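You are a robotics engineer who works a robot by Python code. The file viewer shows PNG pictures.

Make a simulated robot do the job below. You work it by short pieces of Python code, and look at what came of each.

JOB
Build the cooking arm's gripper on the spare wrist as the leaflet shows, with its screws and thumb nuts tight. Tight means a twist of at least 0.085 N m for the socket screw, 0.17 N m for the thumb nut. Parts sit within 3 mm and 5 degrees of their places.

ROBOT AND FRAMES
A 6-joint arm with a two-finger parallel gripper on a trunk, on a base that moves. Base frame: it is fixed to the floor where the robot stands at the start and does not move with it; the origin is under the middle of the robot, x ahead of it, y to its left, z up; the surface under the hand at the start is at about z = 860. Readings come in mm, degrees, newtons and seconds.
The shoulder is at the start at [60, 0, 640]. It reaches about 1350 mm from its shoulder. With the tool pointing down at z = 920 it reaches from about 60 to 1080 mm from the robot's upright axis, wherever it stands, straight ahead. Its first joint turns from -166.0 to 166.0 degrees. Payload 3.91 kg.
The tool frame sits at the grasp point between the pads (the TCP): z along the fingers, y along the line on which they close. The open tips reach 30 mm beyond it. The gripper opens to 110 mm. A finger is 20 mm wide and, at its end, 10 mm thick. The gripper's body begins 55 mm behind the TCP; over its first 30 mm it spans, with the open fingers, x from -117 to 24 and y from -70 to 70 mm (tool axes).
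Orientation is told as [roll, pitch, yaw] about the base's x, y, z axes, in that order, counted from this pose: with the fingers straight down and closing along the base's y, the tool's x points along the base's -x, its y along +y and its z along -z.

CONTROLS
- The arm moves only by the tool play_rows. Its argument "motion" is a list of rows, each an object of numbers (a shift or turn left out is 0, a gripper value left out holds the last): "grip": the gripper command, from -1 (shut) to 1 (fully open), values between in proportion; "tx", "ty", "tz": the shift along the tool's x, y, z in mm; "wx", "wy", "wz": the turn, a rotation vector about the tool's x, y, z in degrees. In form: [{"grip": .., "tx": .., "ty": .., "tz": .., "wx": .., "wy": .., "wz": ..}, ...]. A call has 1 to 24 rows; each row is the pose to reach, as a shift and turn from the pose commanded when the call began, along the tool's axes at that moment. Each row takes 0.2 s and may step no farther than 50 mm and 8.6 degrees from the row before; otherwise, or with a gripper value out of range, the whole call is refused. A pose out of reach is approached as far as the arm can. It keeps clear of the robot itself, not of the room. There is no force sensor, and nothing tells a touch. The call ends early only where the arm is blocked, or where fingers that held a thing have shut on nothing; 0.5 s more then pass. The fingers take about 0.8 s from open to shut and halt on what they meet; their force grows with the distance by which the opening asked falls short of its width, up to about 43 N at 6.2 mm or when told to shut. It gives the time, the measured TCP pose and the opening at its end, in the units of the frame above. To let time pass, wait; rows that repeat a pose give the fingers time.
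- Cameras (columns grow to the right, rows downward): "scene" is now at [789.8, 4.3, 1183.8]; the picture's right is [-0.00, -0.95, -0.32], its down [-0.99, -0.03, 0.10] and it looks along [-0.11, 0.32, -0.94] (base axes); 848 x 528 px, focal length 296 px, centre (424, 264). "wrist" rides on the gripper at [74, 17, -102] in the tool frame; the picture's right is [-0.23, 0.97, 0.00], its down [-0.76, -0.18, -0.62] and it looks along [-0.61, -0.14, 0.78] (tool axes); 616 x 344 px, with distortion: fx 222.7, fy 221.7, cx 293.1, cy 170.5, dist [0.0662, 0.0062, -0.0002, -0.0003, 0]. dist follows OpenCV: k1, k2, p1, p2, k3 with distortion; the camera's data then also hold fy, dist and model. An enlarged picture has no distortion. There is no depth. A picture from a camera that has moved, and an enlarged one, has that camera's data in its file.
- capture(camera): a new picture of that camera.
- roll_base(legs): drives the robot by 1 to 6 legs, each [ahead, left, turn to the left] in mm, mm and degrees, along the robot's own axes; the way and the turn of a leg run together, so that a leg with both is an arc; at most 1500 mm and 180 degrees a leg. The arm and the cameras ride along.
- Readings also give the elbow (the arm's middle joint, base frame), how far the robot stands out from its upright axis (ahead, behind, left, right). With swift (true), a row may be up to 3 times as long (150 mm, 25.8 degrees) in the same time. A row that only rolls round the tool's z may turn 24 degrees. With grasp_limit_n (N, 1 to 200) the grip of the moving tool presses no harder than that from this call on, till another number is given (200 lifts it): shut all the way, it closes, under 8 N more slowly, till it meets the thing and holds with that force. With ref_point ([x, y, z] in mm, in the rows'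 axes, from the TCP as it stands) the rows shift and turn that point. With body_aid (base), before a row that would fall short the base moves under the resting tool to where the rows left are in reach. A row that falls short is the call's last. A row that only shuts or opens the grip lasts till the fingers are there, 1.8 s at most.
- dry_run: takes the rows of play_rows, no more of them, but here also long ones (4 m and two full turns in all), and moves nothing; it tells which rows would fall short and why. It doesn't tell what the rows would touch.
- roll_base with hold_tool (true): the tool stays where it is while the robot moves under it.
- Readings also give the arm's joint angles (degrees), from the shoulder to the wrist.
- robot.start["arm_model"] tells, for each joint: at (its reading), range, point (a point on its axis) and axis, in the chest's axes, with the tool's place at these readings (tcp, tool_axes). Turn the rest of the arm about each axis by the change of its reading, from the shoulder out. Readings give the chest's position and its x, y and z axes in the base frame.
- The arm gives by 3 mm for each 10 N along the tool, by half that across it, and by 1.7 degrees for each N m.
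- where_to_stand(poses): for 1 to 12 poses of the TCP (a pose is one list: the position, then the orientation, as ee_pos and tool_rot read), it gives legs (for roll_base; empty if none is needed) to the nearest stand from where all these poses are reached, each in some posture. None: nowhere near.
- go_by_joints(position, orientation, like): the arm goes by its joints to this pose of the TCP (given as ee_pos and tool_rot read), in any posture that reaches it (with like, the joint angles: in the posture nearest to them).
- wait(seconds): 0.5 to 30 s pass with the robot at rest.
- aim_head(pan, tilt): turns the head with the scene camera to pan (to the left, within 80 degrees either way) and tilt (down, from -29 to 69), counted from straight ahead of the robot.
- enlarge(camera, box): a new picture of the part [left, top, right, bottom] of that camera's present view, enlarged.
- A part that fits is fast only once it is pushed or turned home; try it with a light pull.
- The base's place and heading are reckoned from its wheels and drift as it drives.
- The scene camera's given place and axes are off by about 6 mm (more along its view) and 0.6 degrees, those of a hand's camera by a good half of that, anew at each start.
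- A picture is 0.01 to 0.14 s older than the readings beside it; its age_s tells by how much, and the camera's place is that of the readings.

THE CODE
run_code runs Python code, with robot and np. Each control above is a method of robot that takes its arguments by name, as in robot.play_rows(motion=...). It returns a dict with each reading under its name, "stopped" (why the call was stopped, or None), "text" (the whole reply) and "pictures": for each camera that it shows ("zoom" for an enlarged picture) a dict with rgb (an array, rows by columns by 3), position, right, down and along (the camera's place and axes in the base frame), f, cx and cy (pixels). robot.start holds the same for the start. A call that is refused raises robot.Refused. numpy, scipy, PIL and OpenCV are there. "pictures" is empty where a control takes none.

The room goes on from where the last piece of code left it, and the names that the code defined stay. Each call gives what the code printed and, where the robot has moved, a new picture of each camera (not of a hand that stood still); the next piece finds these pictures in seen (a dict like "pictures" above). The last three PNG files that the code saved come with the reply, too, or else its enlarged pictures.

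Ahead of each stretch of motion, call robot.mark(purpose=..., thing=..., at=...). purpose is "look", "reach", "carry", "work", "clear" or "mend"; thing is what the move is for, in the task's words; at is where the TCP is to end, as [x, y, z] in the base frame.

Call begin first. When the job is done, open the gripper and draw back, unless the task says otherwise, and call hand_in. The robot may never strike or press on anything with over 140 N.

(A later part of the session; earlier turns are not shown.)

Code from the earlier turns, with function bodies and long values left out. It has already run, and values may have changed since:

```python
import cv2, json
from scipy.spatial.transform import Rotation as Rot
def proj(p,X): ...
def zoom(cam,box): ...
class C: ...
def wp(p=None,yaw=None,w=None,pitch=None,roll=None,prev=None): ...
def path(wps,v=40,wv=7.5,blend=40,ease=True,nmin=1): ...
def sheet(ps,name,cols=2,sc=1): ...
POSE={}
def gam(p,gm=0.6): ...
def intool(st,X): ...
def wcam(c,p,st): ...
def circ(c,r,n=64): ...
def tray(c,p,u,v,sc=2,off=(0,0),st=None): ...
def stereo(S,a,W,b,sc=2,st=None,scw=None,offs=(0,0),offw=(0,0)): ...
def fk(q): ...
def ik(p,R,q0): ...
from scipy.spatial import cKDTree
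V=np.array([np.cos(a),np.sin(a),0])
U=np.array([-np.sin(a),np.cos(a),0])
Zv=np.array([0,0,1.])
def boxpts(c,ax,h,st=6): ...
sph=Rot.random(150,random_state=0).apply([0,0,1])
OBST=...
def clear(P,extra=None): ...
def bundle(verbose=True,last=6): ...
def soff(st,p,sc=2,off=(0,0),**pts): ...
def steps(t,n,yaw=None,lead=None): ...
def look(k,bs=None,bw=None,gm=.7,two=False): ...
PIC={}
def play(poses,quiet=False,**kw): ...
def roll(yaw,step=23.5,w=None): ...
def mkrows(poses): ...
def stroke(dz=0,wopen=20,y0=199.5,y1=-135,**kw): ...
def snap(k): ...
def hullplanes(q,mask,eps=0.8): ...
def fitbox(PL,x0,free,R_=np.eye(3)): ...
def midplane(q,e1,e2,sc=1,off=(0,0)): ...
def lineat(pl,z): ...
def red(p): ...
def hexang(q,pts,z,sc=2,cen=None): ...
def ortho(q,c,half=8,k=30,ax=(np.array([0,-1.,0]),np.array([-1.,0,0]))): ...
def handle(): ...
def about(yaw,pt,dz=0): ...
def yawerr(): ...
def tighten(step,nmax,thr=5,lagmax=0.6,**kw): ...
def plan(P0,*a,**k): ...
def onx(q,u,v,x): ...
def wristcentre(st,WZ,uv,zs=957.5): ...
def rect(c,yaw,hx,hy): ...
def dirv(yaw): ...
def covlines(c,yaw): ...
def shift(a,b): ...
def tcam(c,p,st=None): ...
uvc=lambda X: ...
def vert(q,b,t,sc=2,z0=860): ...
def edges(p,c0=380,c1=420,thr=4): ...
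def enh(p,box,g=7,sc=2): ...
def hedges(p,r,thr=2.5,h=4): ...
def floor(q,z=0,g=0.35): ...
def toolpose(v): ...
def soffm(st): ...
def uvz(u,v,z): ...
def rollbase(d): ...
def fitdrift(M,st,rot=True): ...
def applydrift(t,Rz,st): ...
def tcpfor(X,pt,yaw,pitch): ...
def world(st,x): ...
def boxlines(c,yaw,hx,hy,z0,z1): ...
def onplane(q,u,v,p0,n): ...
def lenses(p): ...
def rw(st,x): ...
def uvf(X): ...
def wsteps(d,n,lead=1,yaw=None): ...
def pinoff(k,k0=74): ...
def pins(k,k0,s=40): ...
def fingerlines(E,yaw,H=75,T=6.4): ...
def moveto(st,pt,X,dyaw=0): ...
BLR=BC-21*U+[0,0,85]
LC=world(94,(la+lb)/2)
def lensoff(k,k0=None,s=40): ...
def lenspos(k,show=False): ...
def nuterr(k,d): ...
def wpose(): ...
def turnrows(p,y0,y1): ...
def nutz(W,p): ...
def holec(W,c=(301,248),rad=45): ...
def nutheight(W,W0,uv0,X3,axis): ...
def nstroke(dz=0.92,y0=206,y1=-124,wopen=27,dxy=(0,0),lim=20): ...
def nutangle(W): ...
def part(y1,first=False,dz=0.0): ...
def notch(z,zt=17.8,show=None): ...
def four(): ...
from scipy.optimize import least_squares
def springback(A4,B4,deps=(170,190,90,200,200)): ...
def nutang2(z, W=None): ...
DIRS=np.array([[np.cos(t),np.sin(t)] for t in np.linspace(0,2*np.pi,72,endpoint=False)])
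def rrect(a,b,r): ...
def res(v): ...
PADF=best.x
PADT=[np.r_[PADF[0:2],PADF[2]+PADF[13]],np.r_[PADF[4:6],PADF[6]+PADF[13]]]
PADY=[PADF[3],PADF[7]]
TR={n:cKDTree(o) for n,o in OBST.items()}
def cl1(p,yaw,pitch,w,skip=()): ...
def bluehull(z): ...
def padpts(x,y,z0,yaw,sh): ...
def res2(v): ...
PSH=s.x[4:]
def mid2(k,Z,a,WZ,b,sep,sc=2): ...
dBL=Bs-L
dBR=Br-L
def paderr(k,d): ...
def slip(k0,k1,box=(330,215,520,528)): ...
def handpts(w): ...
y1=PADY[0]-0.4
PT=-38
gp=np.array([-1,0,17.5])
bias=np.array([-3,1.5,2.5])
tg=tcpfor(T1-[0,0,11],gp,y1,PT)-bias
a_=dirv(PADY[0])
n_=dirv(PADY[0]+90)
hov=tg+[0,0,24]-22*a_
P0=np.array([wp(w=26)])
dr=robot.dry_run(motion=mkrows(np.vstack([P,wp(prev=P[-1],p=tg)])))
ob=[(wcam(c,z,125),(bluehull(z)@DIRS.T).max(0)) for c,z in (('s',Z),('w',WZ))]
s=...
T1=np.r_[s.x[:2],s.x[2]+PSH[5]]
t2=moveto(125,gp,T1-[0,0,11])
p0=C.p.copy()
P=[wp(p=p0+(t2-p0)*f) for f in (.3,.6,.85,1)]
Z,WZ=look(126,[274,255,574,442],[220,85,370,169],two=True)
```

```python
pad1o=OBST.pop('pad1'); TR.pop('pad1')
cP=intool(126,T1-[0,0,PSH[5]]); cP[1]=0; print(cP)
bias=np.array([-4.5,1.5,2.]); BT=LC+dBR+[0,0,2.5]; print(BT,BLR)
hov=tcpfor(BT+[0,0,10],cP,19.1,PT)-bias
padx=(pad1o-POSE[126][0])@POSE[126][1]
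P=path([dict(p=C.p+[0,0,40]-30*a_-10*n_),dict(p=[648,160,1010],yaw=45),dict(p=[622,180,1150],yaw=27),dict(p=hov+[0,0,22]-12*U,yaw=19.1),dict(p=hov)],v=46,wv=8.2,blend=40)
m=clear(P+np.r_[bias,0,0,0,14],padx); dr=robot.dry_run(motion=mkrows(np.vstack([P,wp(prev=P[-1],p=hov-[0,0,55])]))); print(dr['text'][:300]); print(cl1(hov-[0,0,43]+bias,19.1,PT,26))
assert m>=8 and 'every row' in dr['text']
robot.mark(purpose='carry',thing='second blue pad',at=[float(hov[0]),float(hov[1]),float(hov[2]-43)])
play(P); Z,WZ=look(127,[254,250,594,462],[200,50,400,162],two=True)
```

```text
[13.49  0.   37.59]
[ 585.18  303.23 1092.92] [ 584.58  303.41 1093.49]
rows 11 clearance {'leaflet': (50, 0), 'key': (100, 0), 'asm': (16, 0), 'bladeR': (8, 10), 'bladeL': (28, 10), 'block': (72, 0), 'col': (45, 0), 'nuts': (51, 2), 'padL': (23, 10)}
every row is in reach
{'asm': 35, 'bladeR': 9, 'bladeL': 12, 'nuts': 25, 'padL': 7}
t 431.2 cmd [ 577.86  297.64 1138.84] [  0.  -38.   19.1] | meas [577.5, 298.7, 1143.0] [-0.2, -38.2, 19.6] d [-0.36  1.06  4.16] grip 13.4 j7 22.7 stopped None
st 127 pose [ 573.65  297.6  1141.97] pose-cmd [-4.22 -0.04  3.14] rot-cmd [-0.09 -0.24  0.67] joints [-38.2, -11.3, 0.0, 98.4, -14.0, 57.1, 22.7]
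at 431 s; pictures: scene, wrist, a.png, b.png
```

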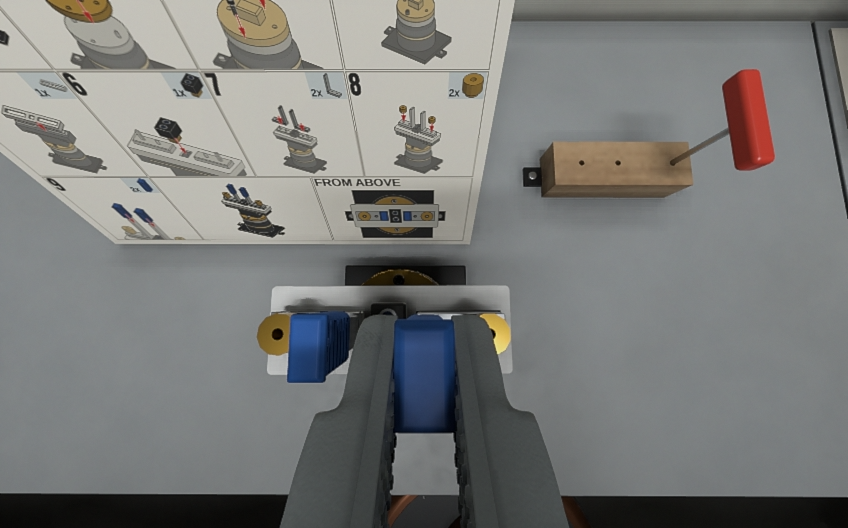

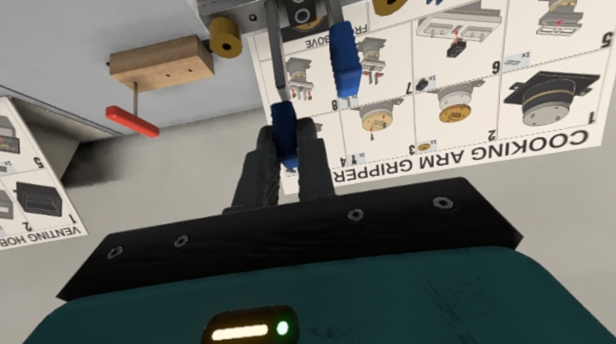

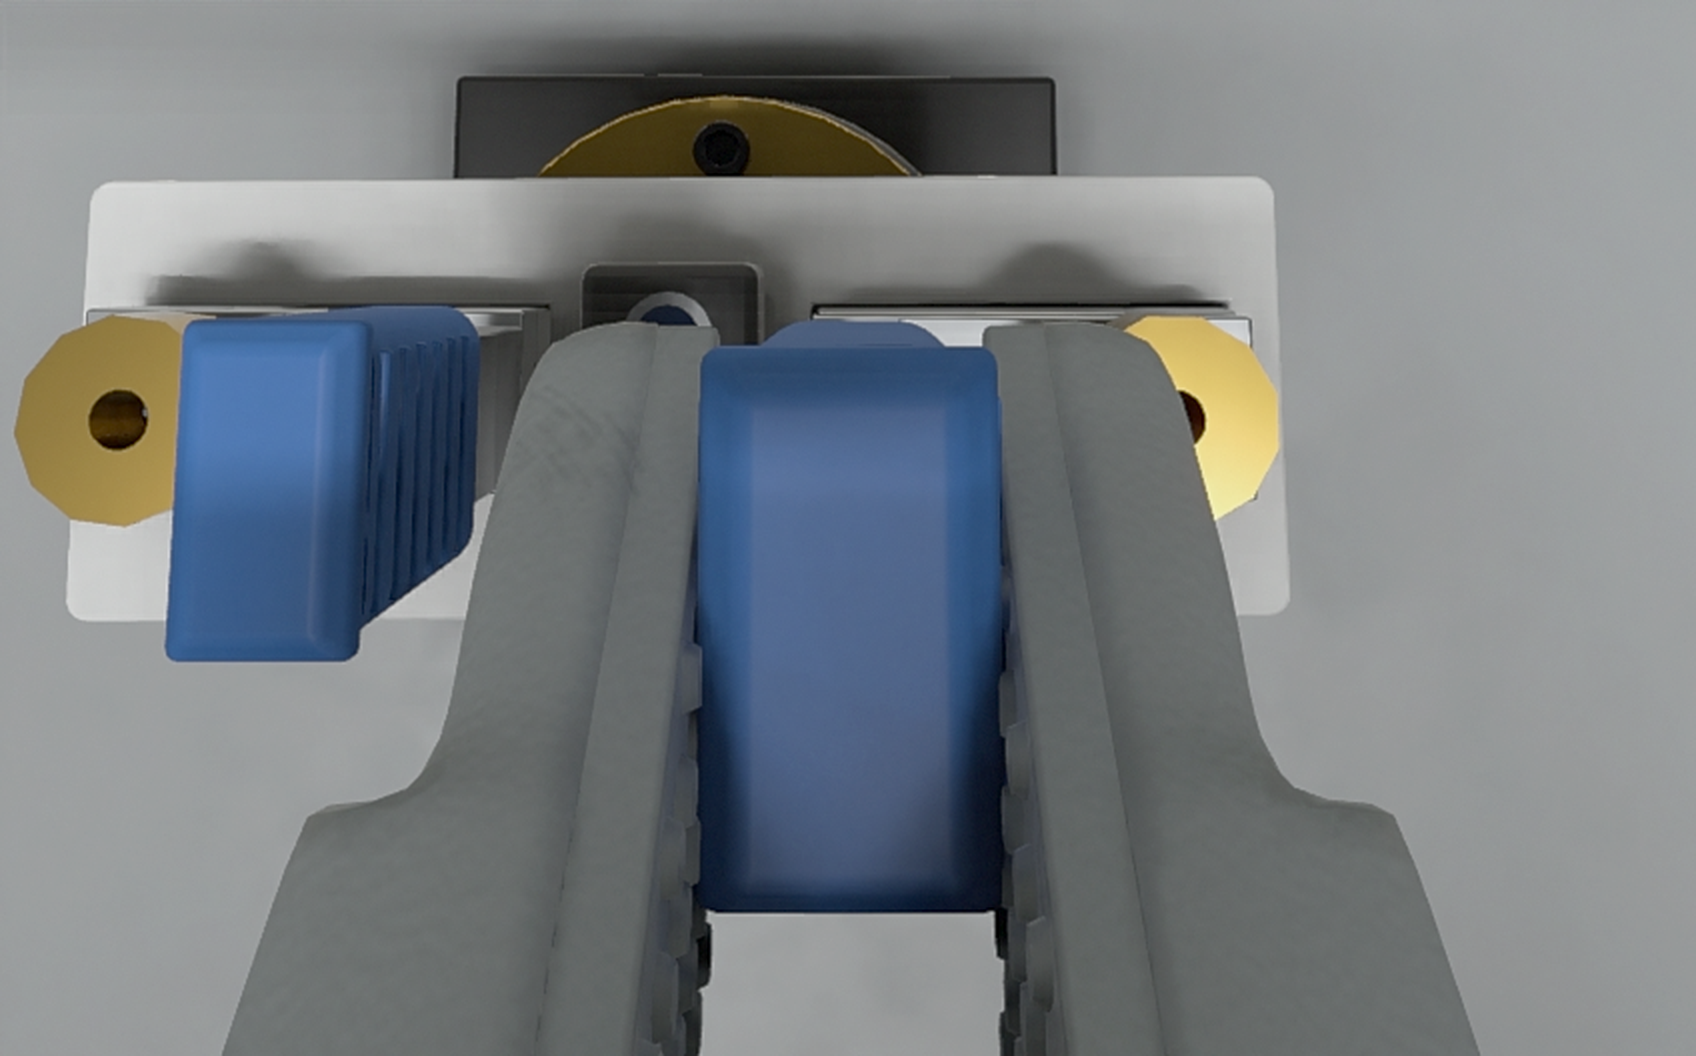

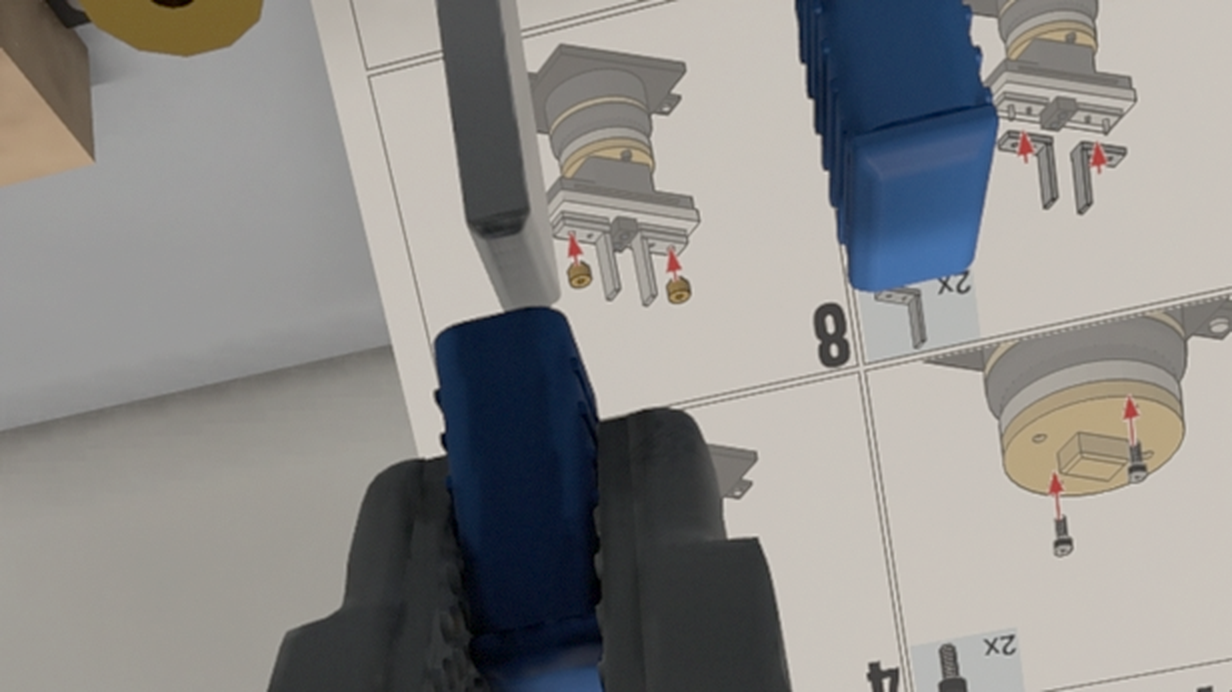

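```python
def hullnear(z,q,pts,grow=25):
    uv=proj(q,pts); m=np.zeros(z['rgb'].shape[:2],np.uint8); cv2.fillConvexPoly(m,cv2.convexHull(uv.astype(np.int32)),1); m=cv2.dilate(m,np.ones((2*grow+1,2*grow+1),np.uint8))
    a=z['rgb'].copy(); a[m==0]=100; return bluehull(dict(rgb=a))
def autoz(c,k,pts,pad=1.25):
    full=PIC[k][0 if c=='s' else 1]; uv=proj(wcam(c,full,k),pts); H_,W_=full['rgb'].shape[:2]; ce=(uv.min(0)+uv.max(0))/2; ex=(uv.max(0)-uv.min(0))*pad+8; w_=max(ex[0],ex[1]*W_/H_,W_/6); h_=w_*H_/W_
    x0=np.clip(ce[0]-w_/2,0,W_-w_); y0=np.clip(ce[1]-h_/2,0,H_-h_); return zoom('scene' if c=='s' else 'wrist',[x0,y0,x0+w_,y0+h_])
def padm(v): return padpts(0,0,0,0,PSH)@Rot.from_euler('yz',[v[3],19.5],degrees=True).as_matrix().T+v[:3]
def fitpad(k,x0,masks,free=True):
    ob=[]; ims=[]
    for c,m in zip('sw',masks):
        z=autoz(c,k,padm(np.r_[x0,0])); q=wcam(c,z,k); ob.append((q,(hullnear(z,q,padm(np.r_[x0,0]))@DIRS.T).max(0),m)); ims.append(z)
    s=least_squares(lambda v:np.concatenate([((proj(q,padm(v))@DIRS.T).max(0)-s_)[m] for q,s_,m in ob]+[[v[3]*(0.01 if free else 300)]]),np.r_[x0,0],loss='soft_l1')
    out=[]
    for (q,s_,m),z in zip(ob,ims):
        a=np.ascontiguousarray(gam(z,.6)['rgb']); cv2.polylines(a,[cv2.convexHull((proj(q,padm(s.x))-.5).round().astype(np.int32))],True,(255,255,0),1); out.append(dict(rgb=a))
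    print('  fit',s.x.round(2),'res',np.abs(s.fun).mean().round(2)); return s.x,out
ALL=np.ones(72,bool); UP=(DIRS[:,1]<-.2)
MH=(UP|(DIRS[:,1]>.99),UP|((DIRS@[-.5,.866])>.72))
PL0=LC+dBL-[0,0,30.6]
xl,i1=fitpad(127,PL0,(ALL,ALL),False); xh,i2=fitpad(127,world(127,cP),MH)
print('offset to right blade shoulder',uvf(xl[:3]+[0,0,30.6]+dBR-dBL-xh[:3]),'by pose',uvf(LC+dBR-world(127,cP)),intool(127,xh[:3]))
sheet(i1+i2,'a.png')
```

```text
fit [ 570.94  342.93 1061.12   -0.  ] res 0.89
  fit [ 585.93  301.89 1104.35    0.13] res 0.92
offset to right blade shoulder [  1.57  -0.82 -13.37] by pose [  1.5    0.12 -13.68] [13.03 -0.01 37.62]
a.png cell 900 600
at 431 s; pictures: a.png
```

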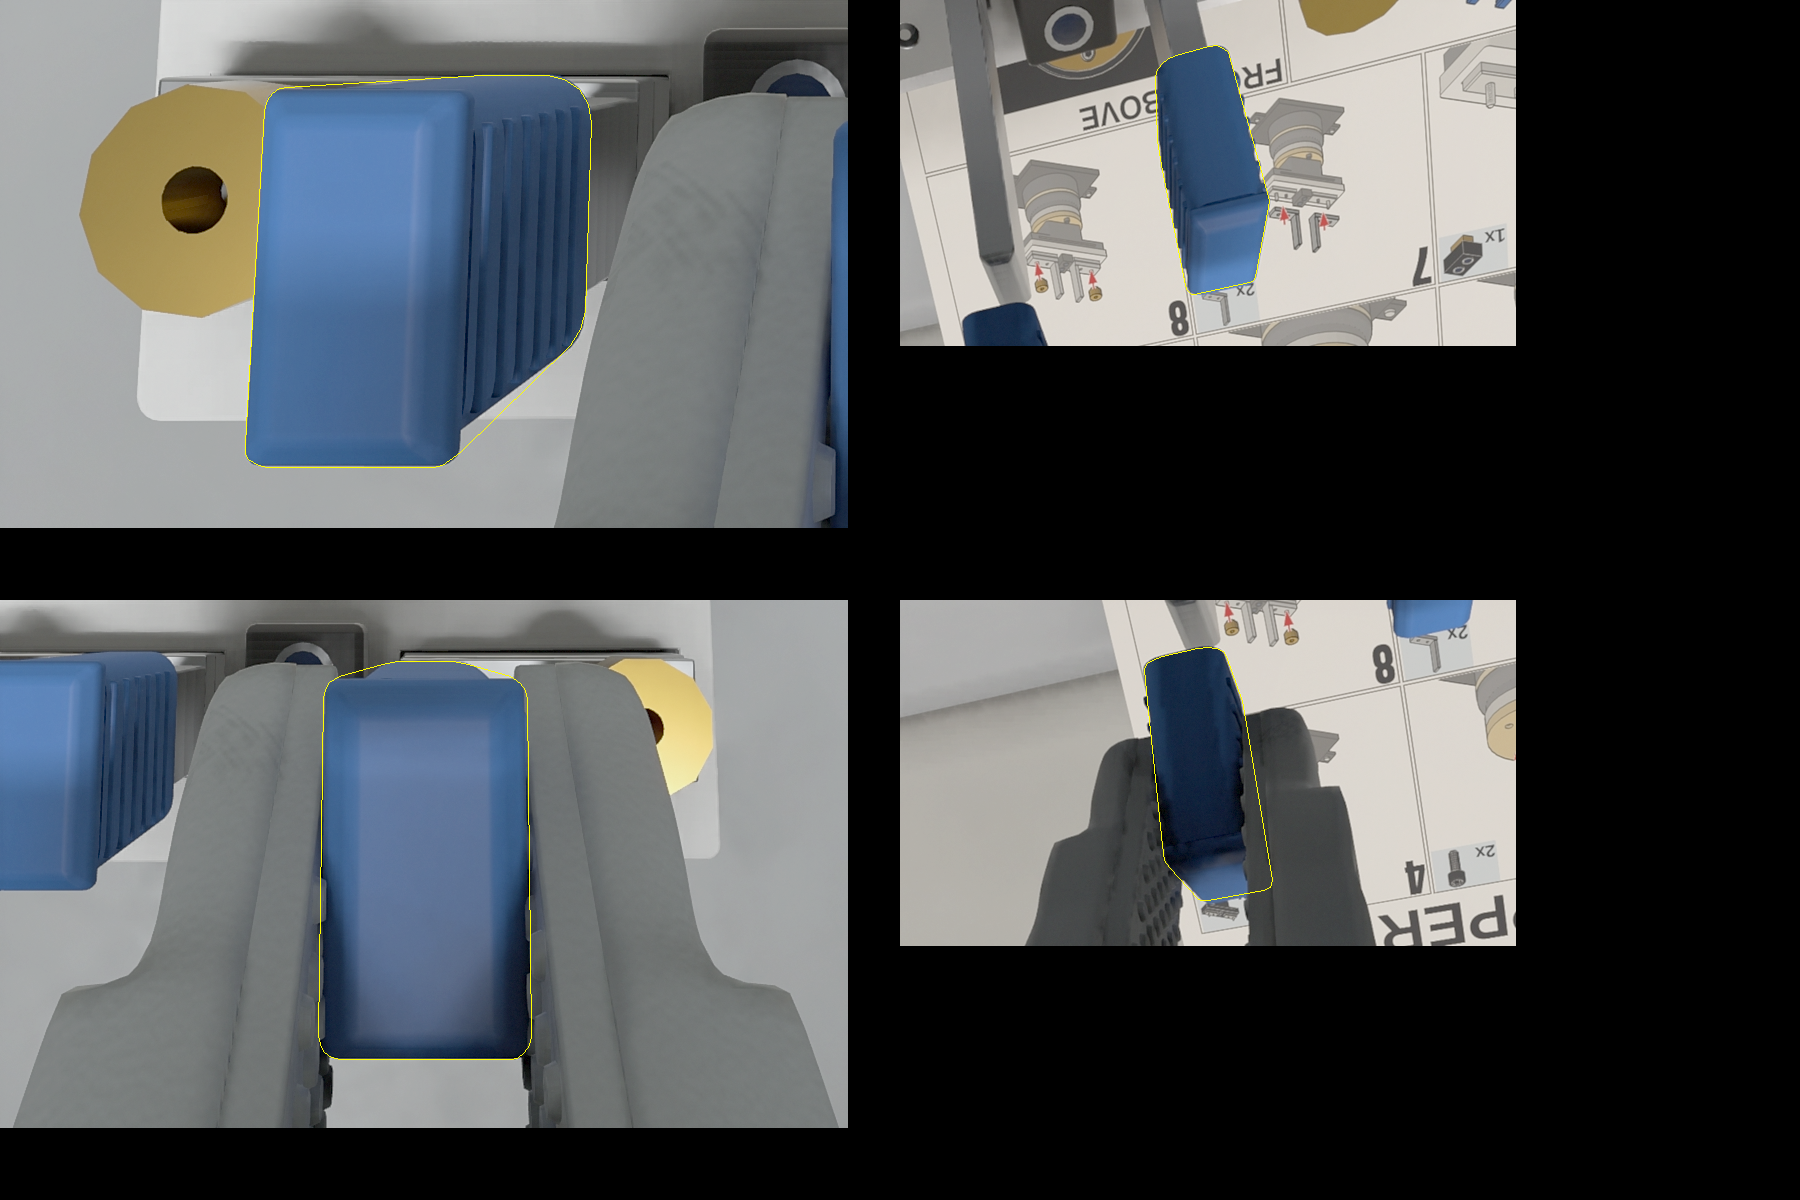

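```python
cP=intool(127,xh[:3]); dLR=-42.15*U-0.15*V+[0,0,30.3]
def paderr2(k):
    snap(k); xl,i1=fitpad(k,PL0,(ALL,ALL),False); xh,i2=fitpad(k,world(k,cP),MH); e=uvf(xl[:3]+dLR-xh[:3]); print('  e',e,'in tool',intool(k,xh[:3])); sheet(i1+i2,'a.png'); return e
play(wsteps([1.1,-0.5,-9.5],3,lead=2,yaw=18.95)); e=paderr2(128)
```

```text
t 432.2 cmd [ 577.02  298.51 1129.34] [  0.   -38.    18.95] | meas [578.0, 300.2, 1131.9] [-0.2, -38.2, 19.2] d [0.98 1.69 2.56] grip 13.4 j7 24.0 stopped None
st 128 pose [ 573.77  299.8  1132.47] pose-cmd [-3.25  1.3   3.14] rot-cmd [-0.12 -0.19  0.4 ] joints [-38.6, -11.3, 0.0, 99.3, -14.7, 56.4, 24.0]
Traceback (most recent call last):
  File "code215", line 4, in <module>
    play(wsteps([1.1,-0.5,-9.5],3,lead=2,yaw=18.95)); e=paderr2(128)
                                                        ~~~~~~~^^^^^
  File "code215", line 3, in paderr2
    snap(k); xl,i1=fitpad(k,PL0,(ALL,ALL),False); xh,i2=fitpad(k,world(k,cP),MH); e=uvf(xl[:3]+dLR-xh[:3]); print('  e',e,'in tool',intool(k,xh[:3])); sheet(i1+i2,'a.png'); return e
                   ~~~~~~^^^^^^^^^^^^^^^^^^^^^^^
  File "code214", line 11, in fitpad
    z=autoz(c,k,padm(np.r_[x0,0])); q=wcam(c,z,k); ob.append((q,(hullnear(z,q,padm(np.r_[x0,0]))@DIRS.T).max(0),m)); ims.append(z)
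  File "code214", line 5, in autoz
    full=PIC[k][0 if c=='s' else 1]; uv=proj(wcam(c,full,k),pts); H_,W_=full['rgb'].shape[:2]; ce=(uv.min(0)+uv.max(0))/2; ex=(uv.max(0)-uv.min(0))*pad+8; w_=max(ex[0],ex[1]*W_/H_,W_/6); h_=w_*H_/W_
         ~~~^^^
KeyError: 128
at 432 s; pictures: scene, wrist
```

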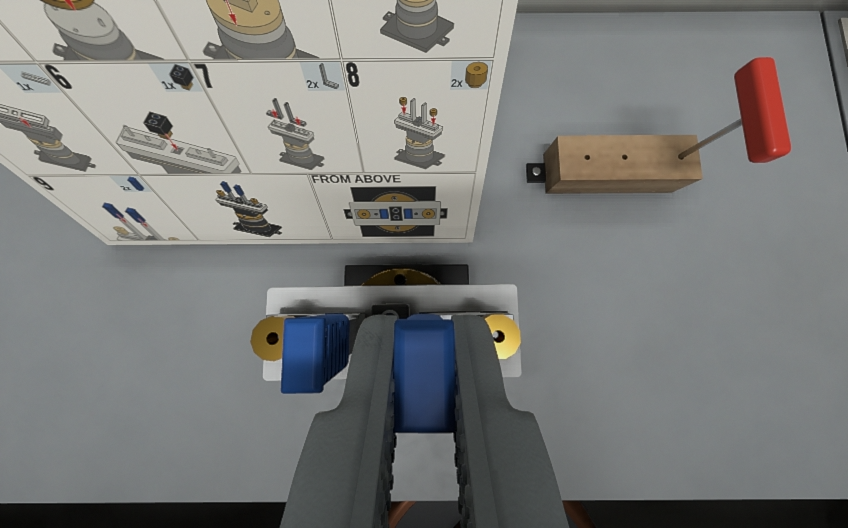

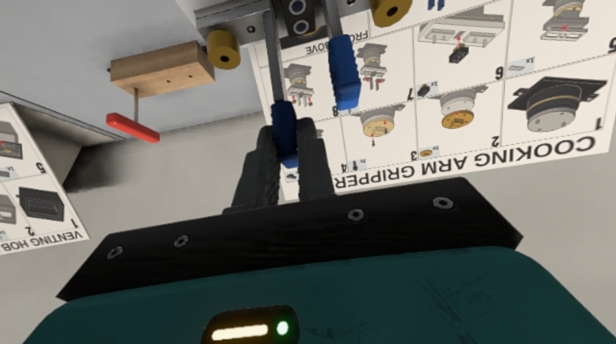

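```python
def paderr2(k):
    PIC[k]=snap(k); xl,i1=fitpad(k,PL0,(ALL,ALL),False); xh,i2=fitpad(k,world(k,cP),MH); e=uvf(xl[:3]+dLR-xh[:3]); print('  e',e,'in tool',intool(k,xh[:3])); sheet(i1+i2,'a.png'); return e
e=paderr2(128)
```

```text
st 128 pose [ 573.77  299.8  1132.47] pose-cmd [-3.25  1.3   3.14] rot-cmd [-0.12 -0.19  0.4 ] joints [-38.6, -11.3, 0.0, 99.3, -14.7, 56.4, 24.0]
  fit [ 571.31  342.65 1061.3    -0.  ] res 0.77
  fit [ 586.12  303.97 1094.8     0.05] res 1.23
  e [-0.74 -1.2  -3.2 ] in tool [13.01 -0.05 37.67]
a.png cell 900 600
at 432 s; pictures: a.png
```

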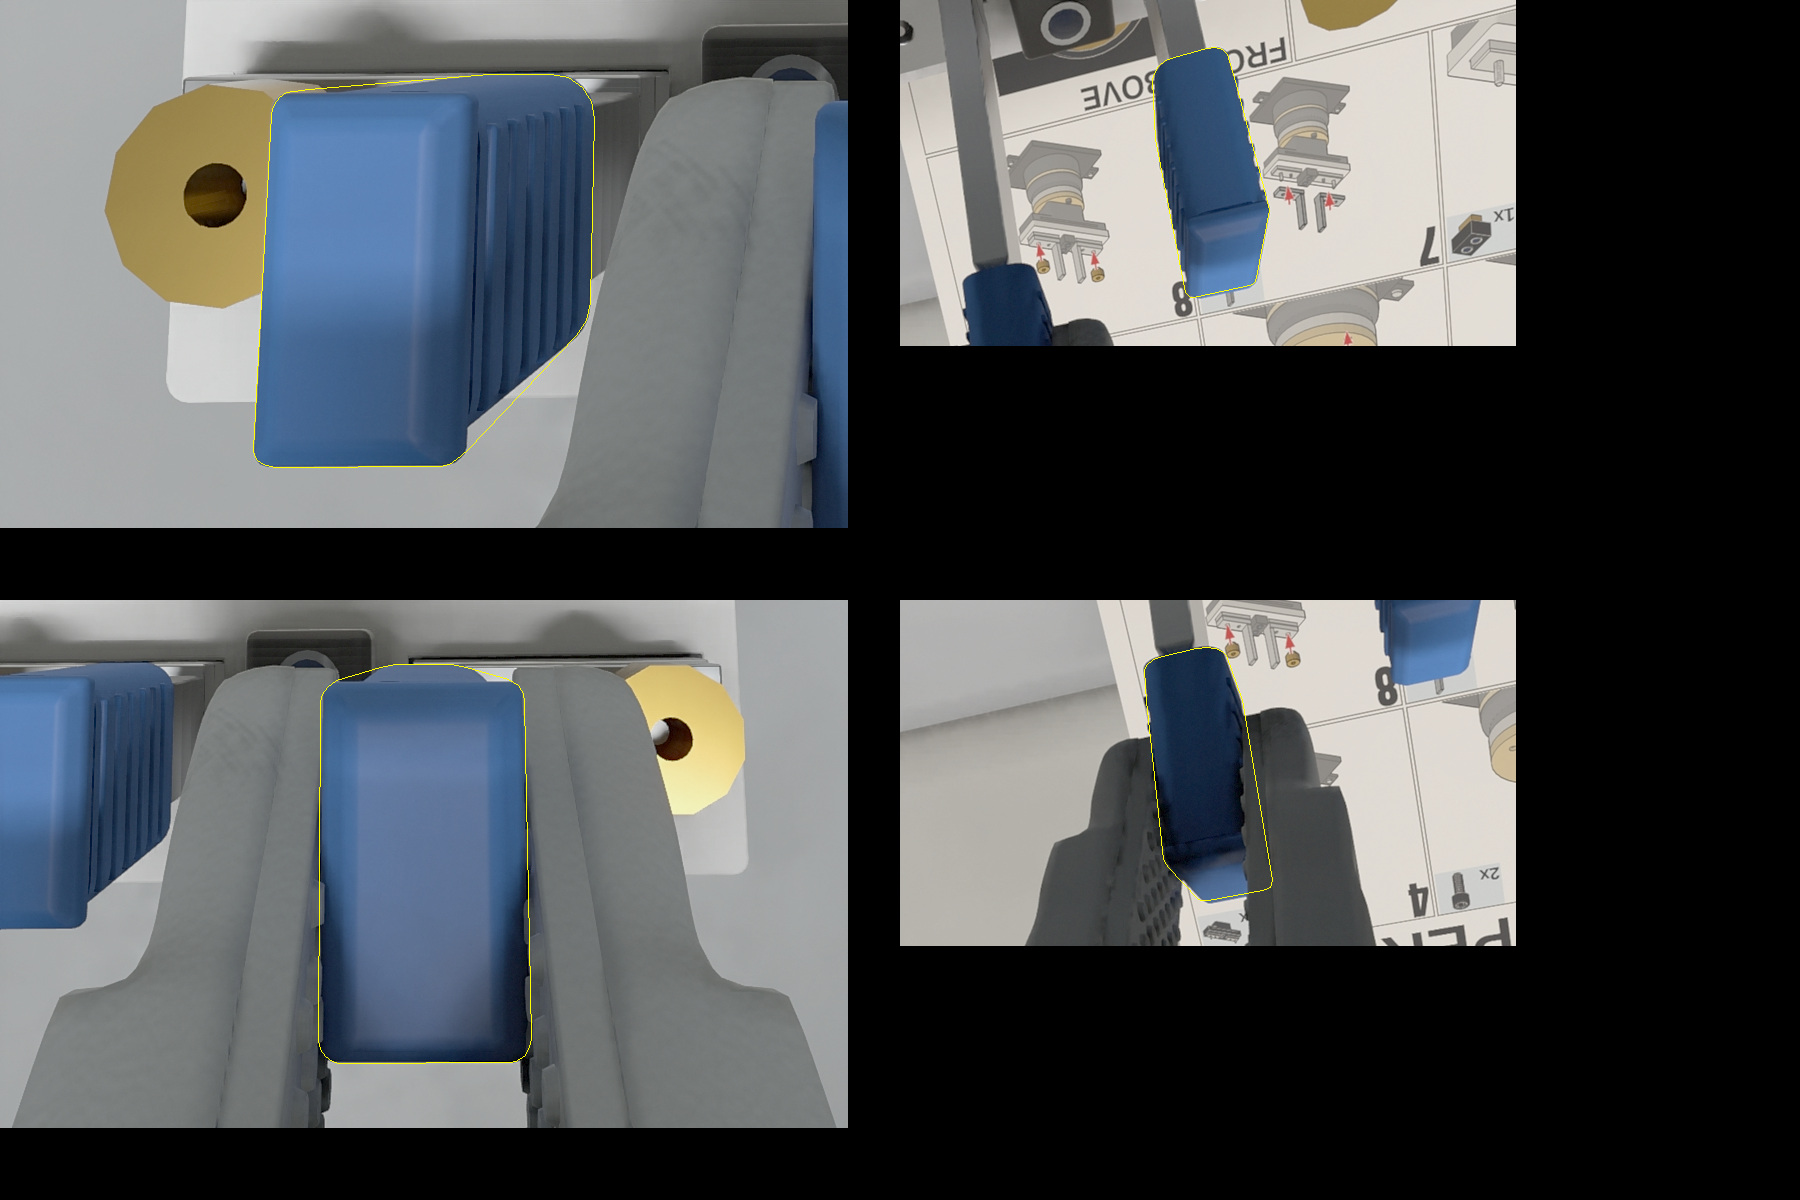

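```python
robot.mark(purpose='work',thing='second blue pad',at=[float(C.p[0]),float(C.p[1]),1098.])
q=C.p-0.55*U-1.1*V
play([wp(p=q-[0,0,z]) for z in (0.3,2,5,9)]); e=paderr2(129)
```

```text
t 433.4 cmd [ 576.17  297.62 1120.34] [  0.   -38.    18.95] | meas [575.8, 299.5, 1123.5] [-0.2, -38.3, 19.1] d [-0.37  1.88  3.16] grip 13.4 j7 24.2 stopped None
st 129 pose [ 571.46  298.07 1123.22] pose-cmd [-4.71  0.45  2.88] rot-cmd [-0.02 -0.38  0.39] joints [-38.5, -11.7, 0.0, 100.6, -14.9, 55.3, 24.2]
  fit [ 570.55  342.63 1060.87   -0.  ] res 0.97
  fit [ 583.93  302.29 1085.59   -0.1 ] res 0.9
  e [0.35 0.7  5.58] in tool [13.02 -0.05 37.68]
a.png cell 900 600
at 433 s; pictures: scene, wrist, a.png
```

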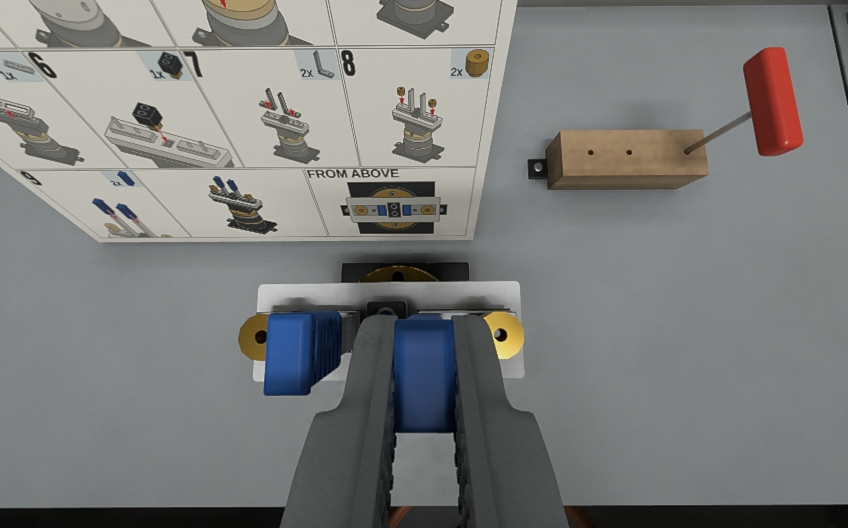

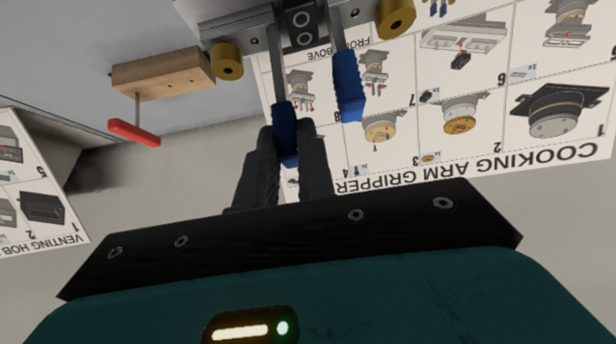

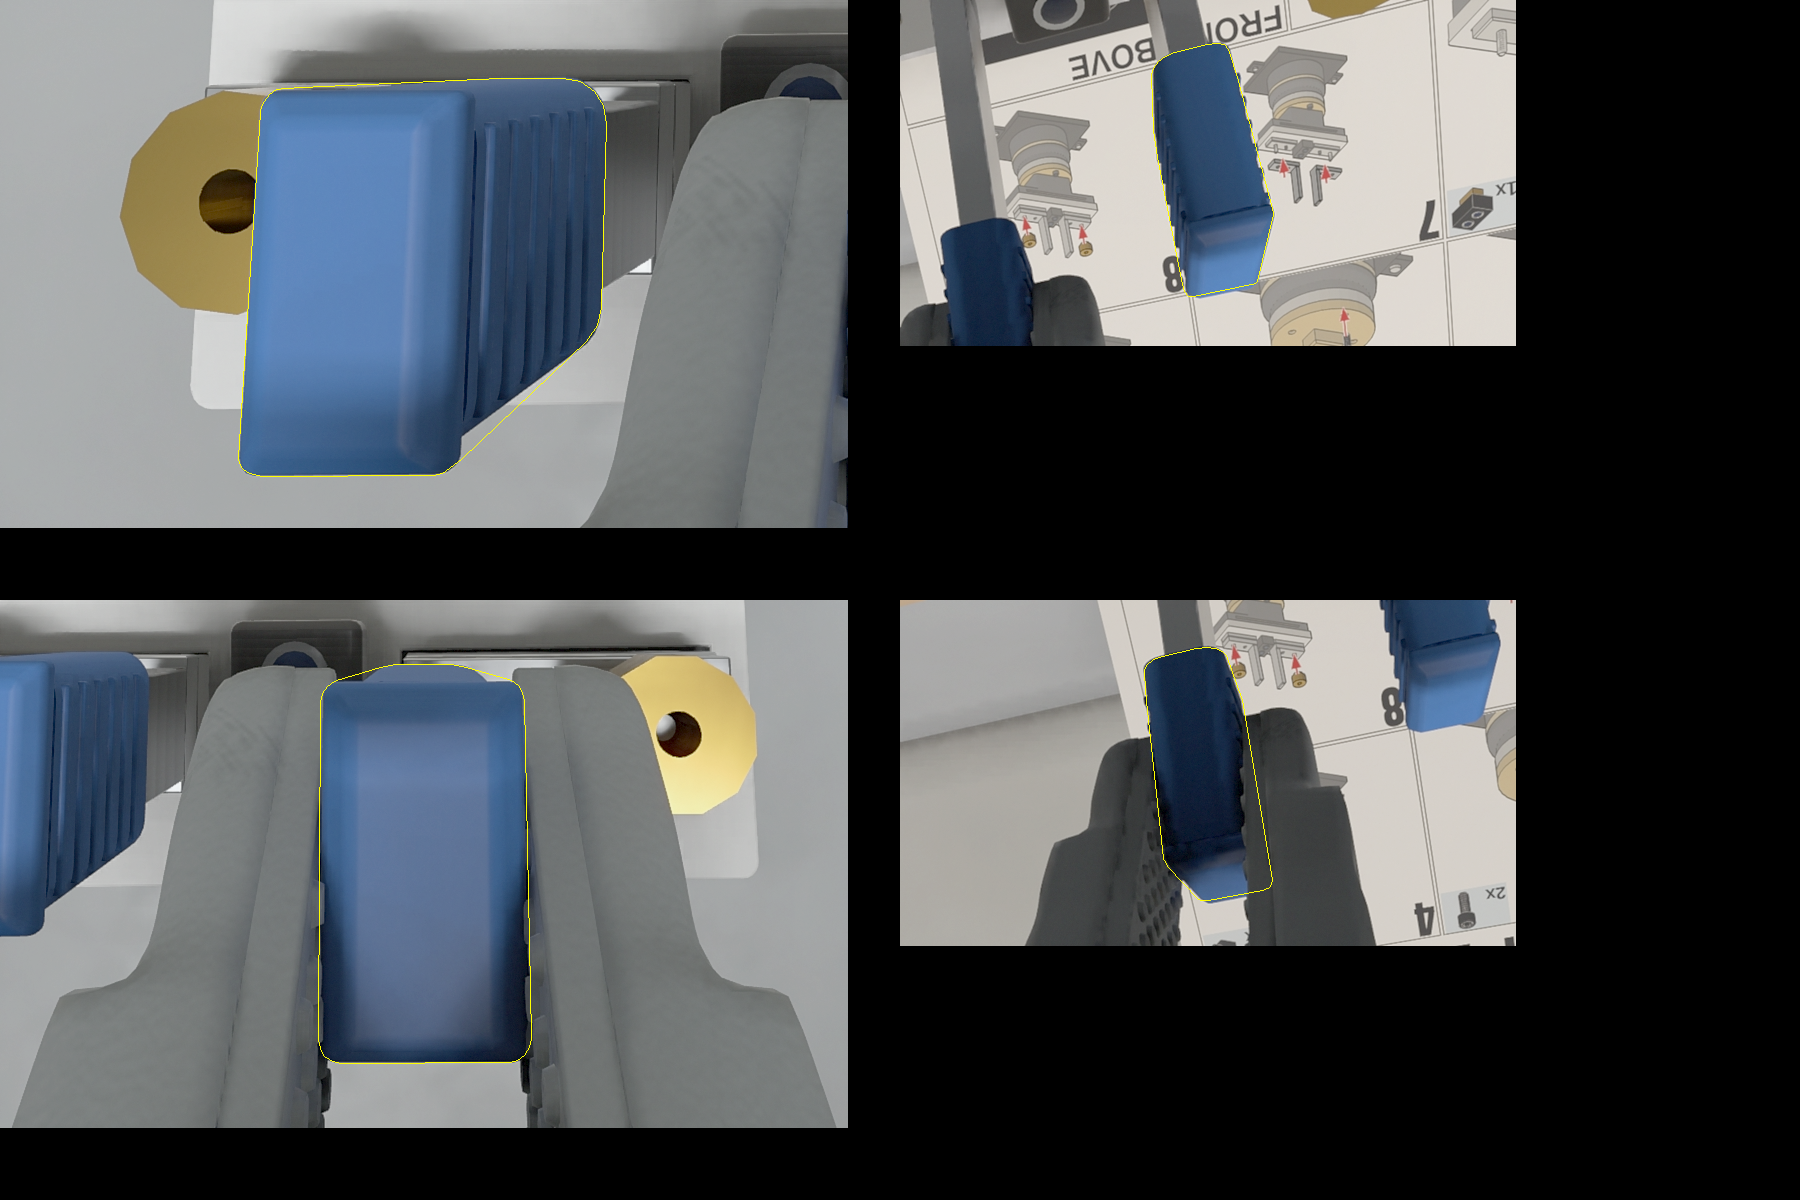

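```python
q=C.p+0.2*U+0.5*V
play([wp(p=q-[0,0,z]+v_*V) for z,v_ in ((4,0),(10,0),(16,0),(21,0),(24.5,0),(27.5,.4),(30.5,.8),(33.4,1.2))]); e=paderr2(130)
```

```text
t 435.2 cmd [ 577.7   298.38 1086.94] [  0.   -38.    18.95] | meas [576.0, 299.7, 1099.0] [0.3, -38.4, 18.8] d [-1.7   1.32 12.06] grip 13.4 j7 25.3 stopped None
st 130 pose [ 572.02  298.17 1099.  ] pose-cmd [-5.69 -0.2  12.06] rot-cmd [ 0.32 -0.4   0.28] joints [-38.5, -11.8, 0.0, 103.4, -15.3, 52.5, 25.3]
  fit [ 570.87  342.59 1061.22   -0.  ] res 1.07
  fit [ 584.6   302.41 1061.46   -0.32] res 0.79
  e [ 0.31  0.32 30.06] in tool [12.96 -0.25 37.64]
a.png cell 900 600
at 435 s; pictures: scene, wrist, a.png
```

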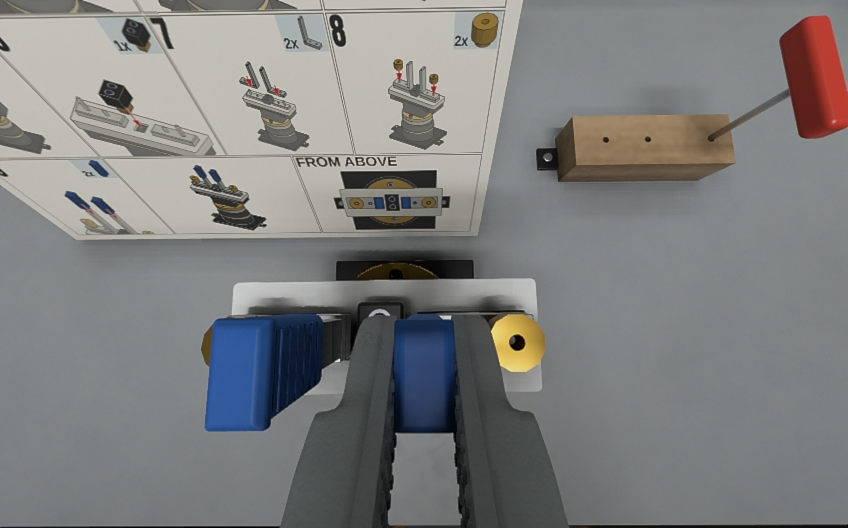

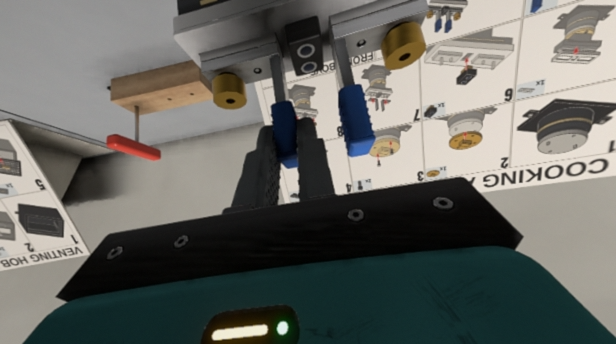

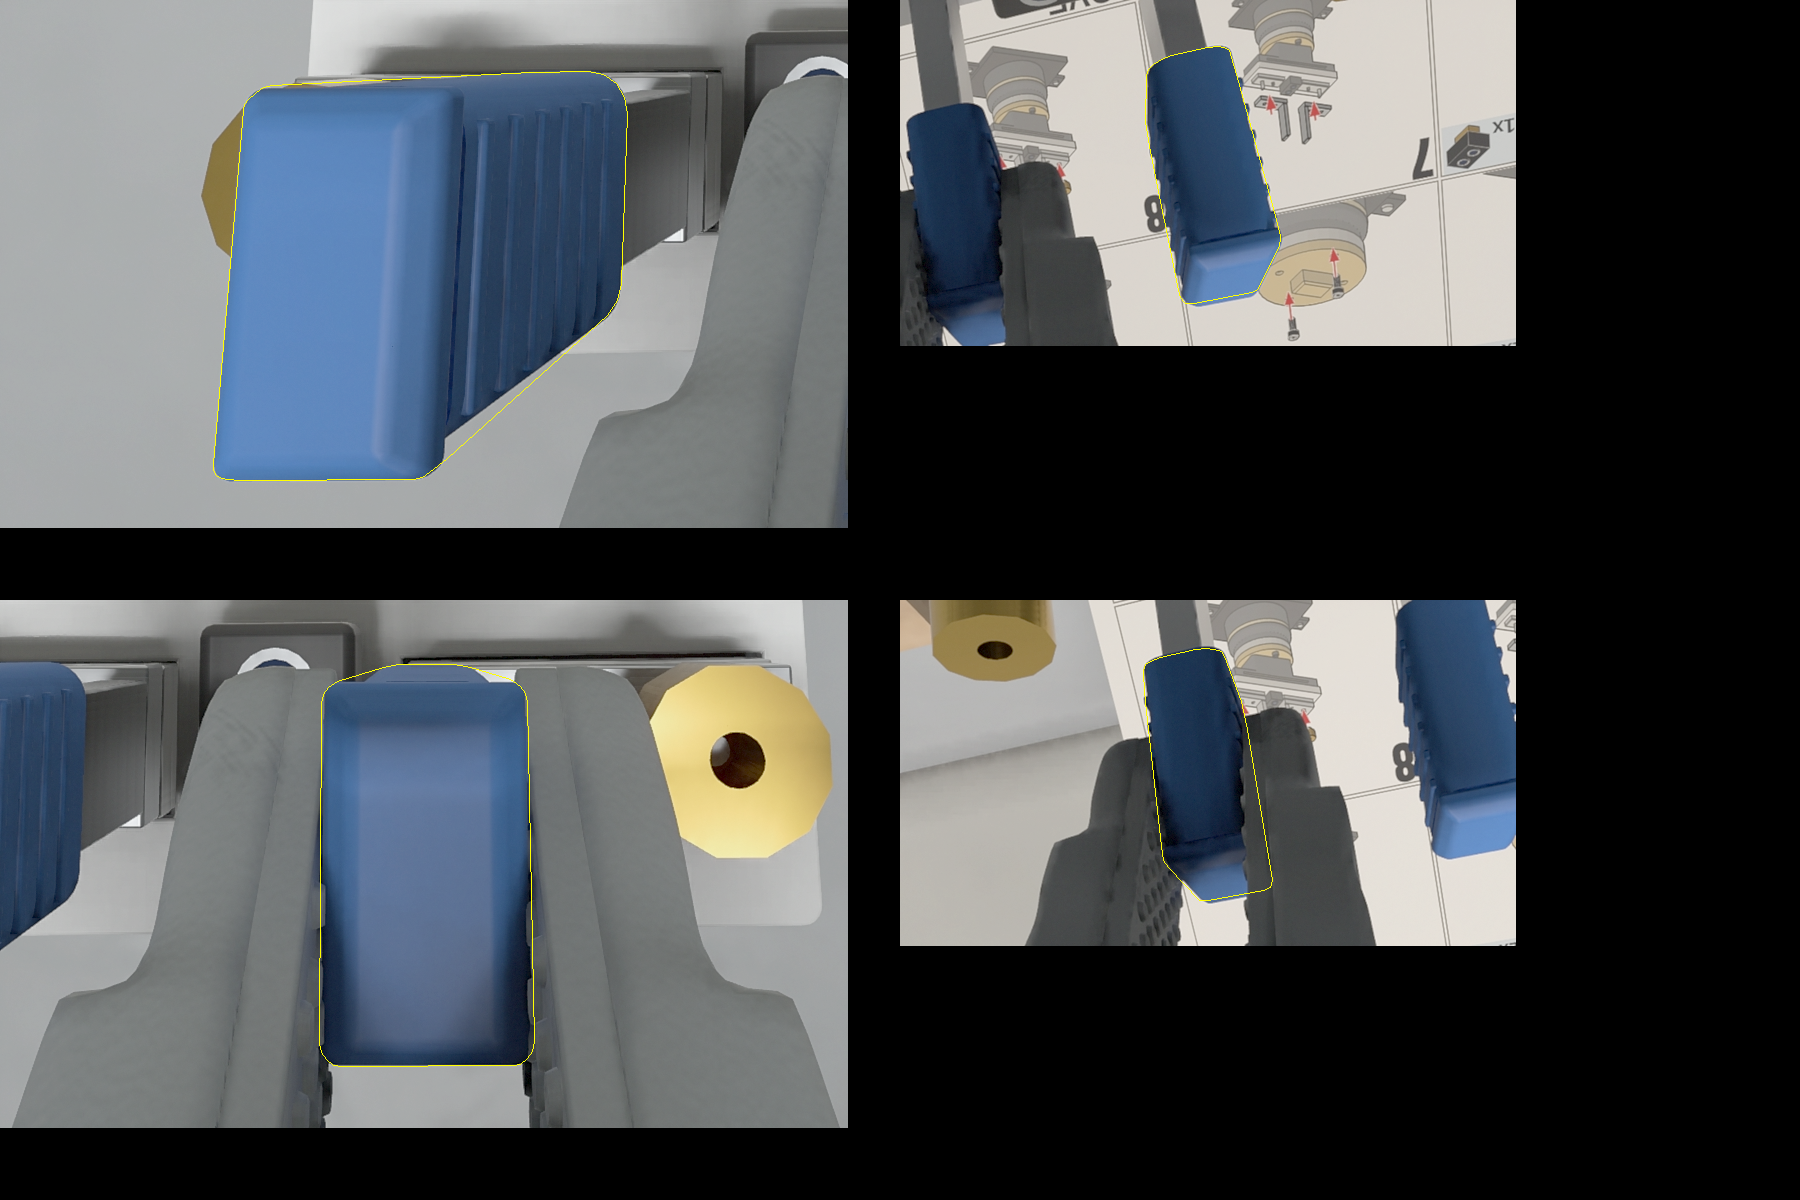

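```python
q=C.p.copy()
play([wp(p=np.r_[q[:2],z]-v_*V) for z,v_ in ((1093.7,.8),(1097.5,1.2),(1099.3,1.4))]); e=paderr2(131)
```

```text
t 436.0 cmd [ 576.38  297.91 1099.3 ] [  0.   -38.    18.95] | meas [576.2, 299.9, 1099.0] [0.1, -38.2, 19.0] d [-0.18  1.99 -0.3 ] grip 13.4 j7 25.2 stopped None
st 131 pose [ 572.13  298.74 1098.81] pose-cmd [-4.25  0.83 -0.49] rot-cmd [ 0.14 -0.21  0.3 ] joints [-38.5, -11.8, 0.0, 103.3, -15.2, 52.8, 25.2]
  fit [ 570.86  343.07 1060.92   -0.  ] res 1.06
  fit [ 584.58  302.92 1061.16   -0.02] res 0.77
  e [ 0.28  0.33 30.06] in tool [12.99 -0.2  37.69]
a.png cell 900 600
at 436 s; pictures: scene, wrist, a.png
```

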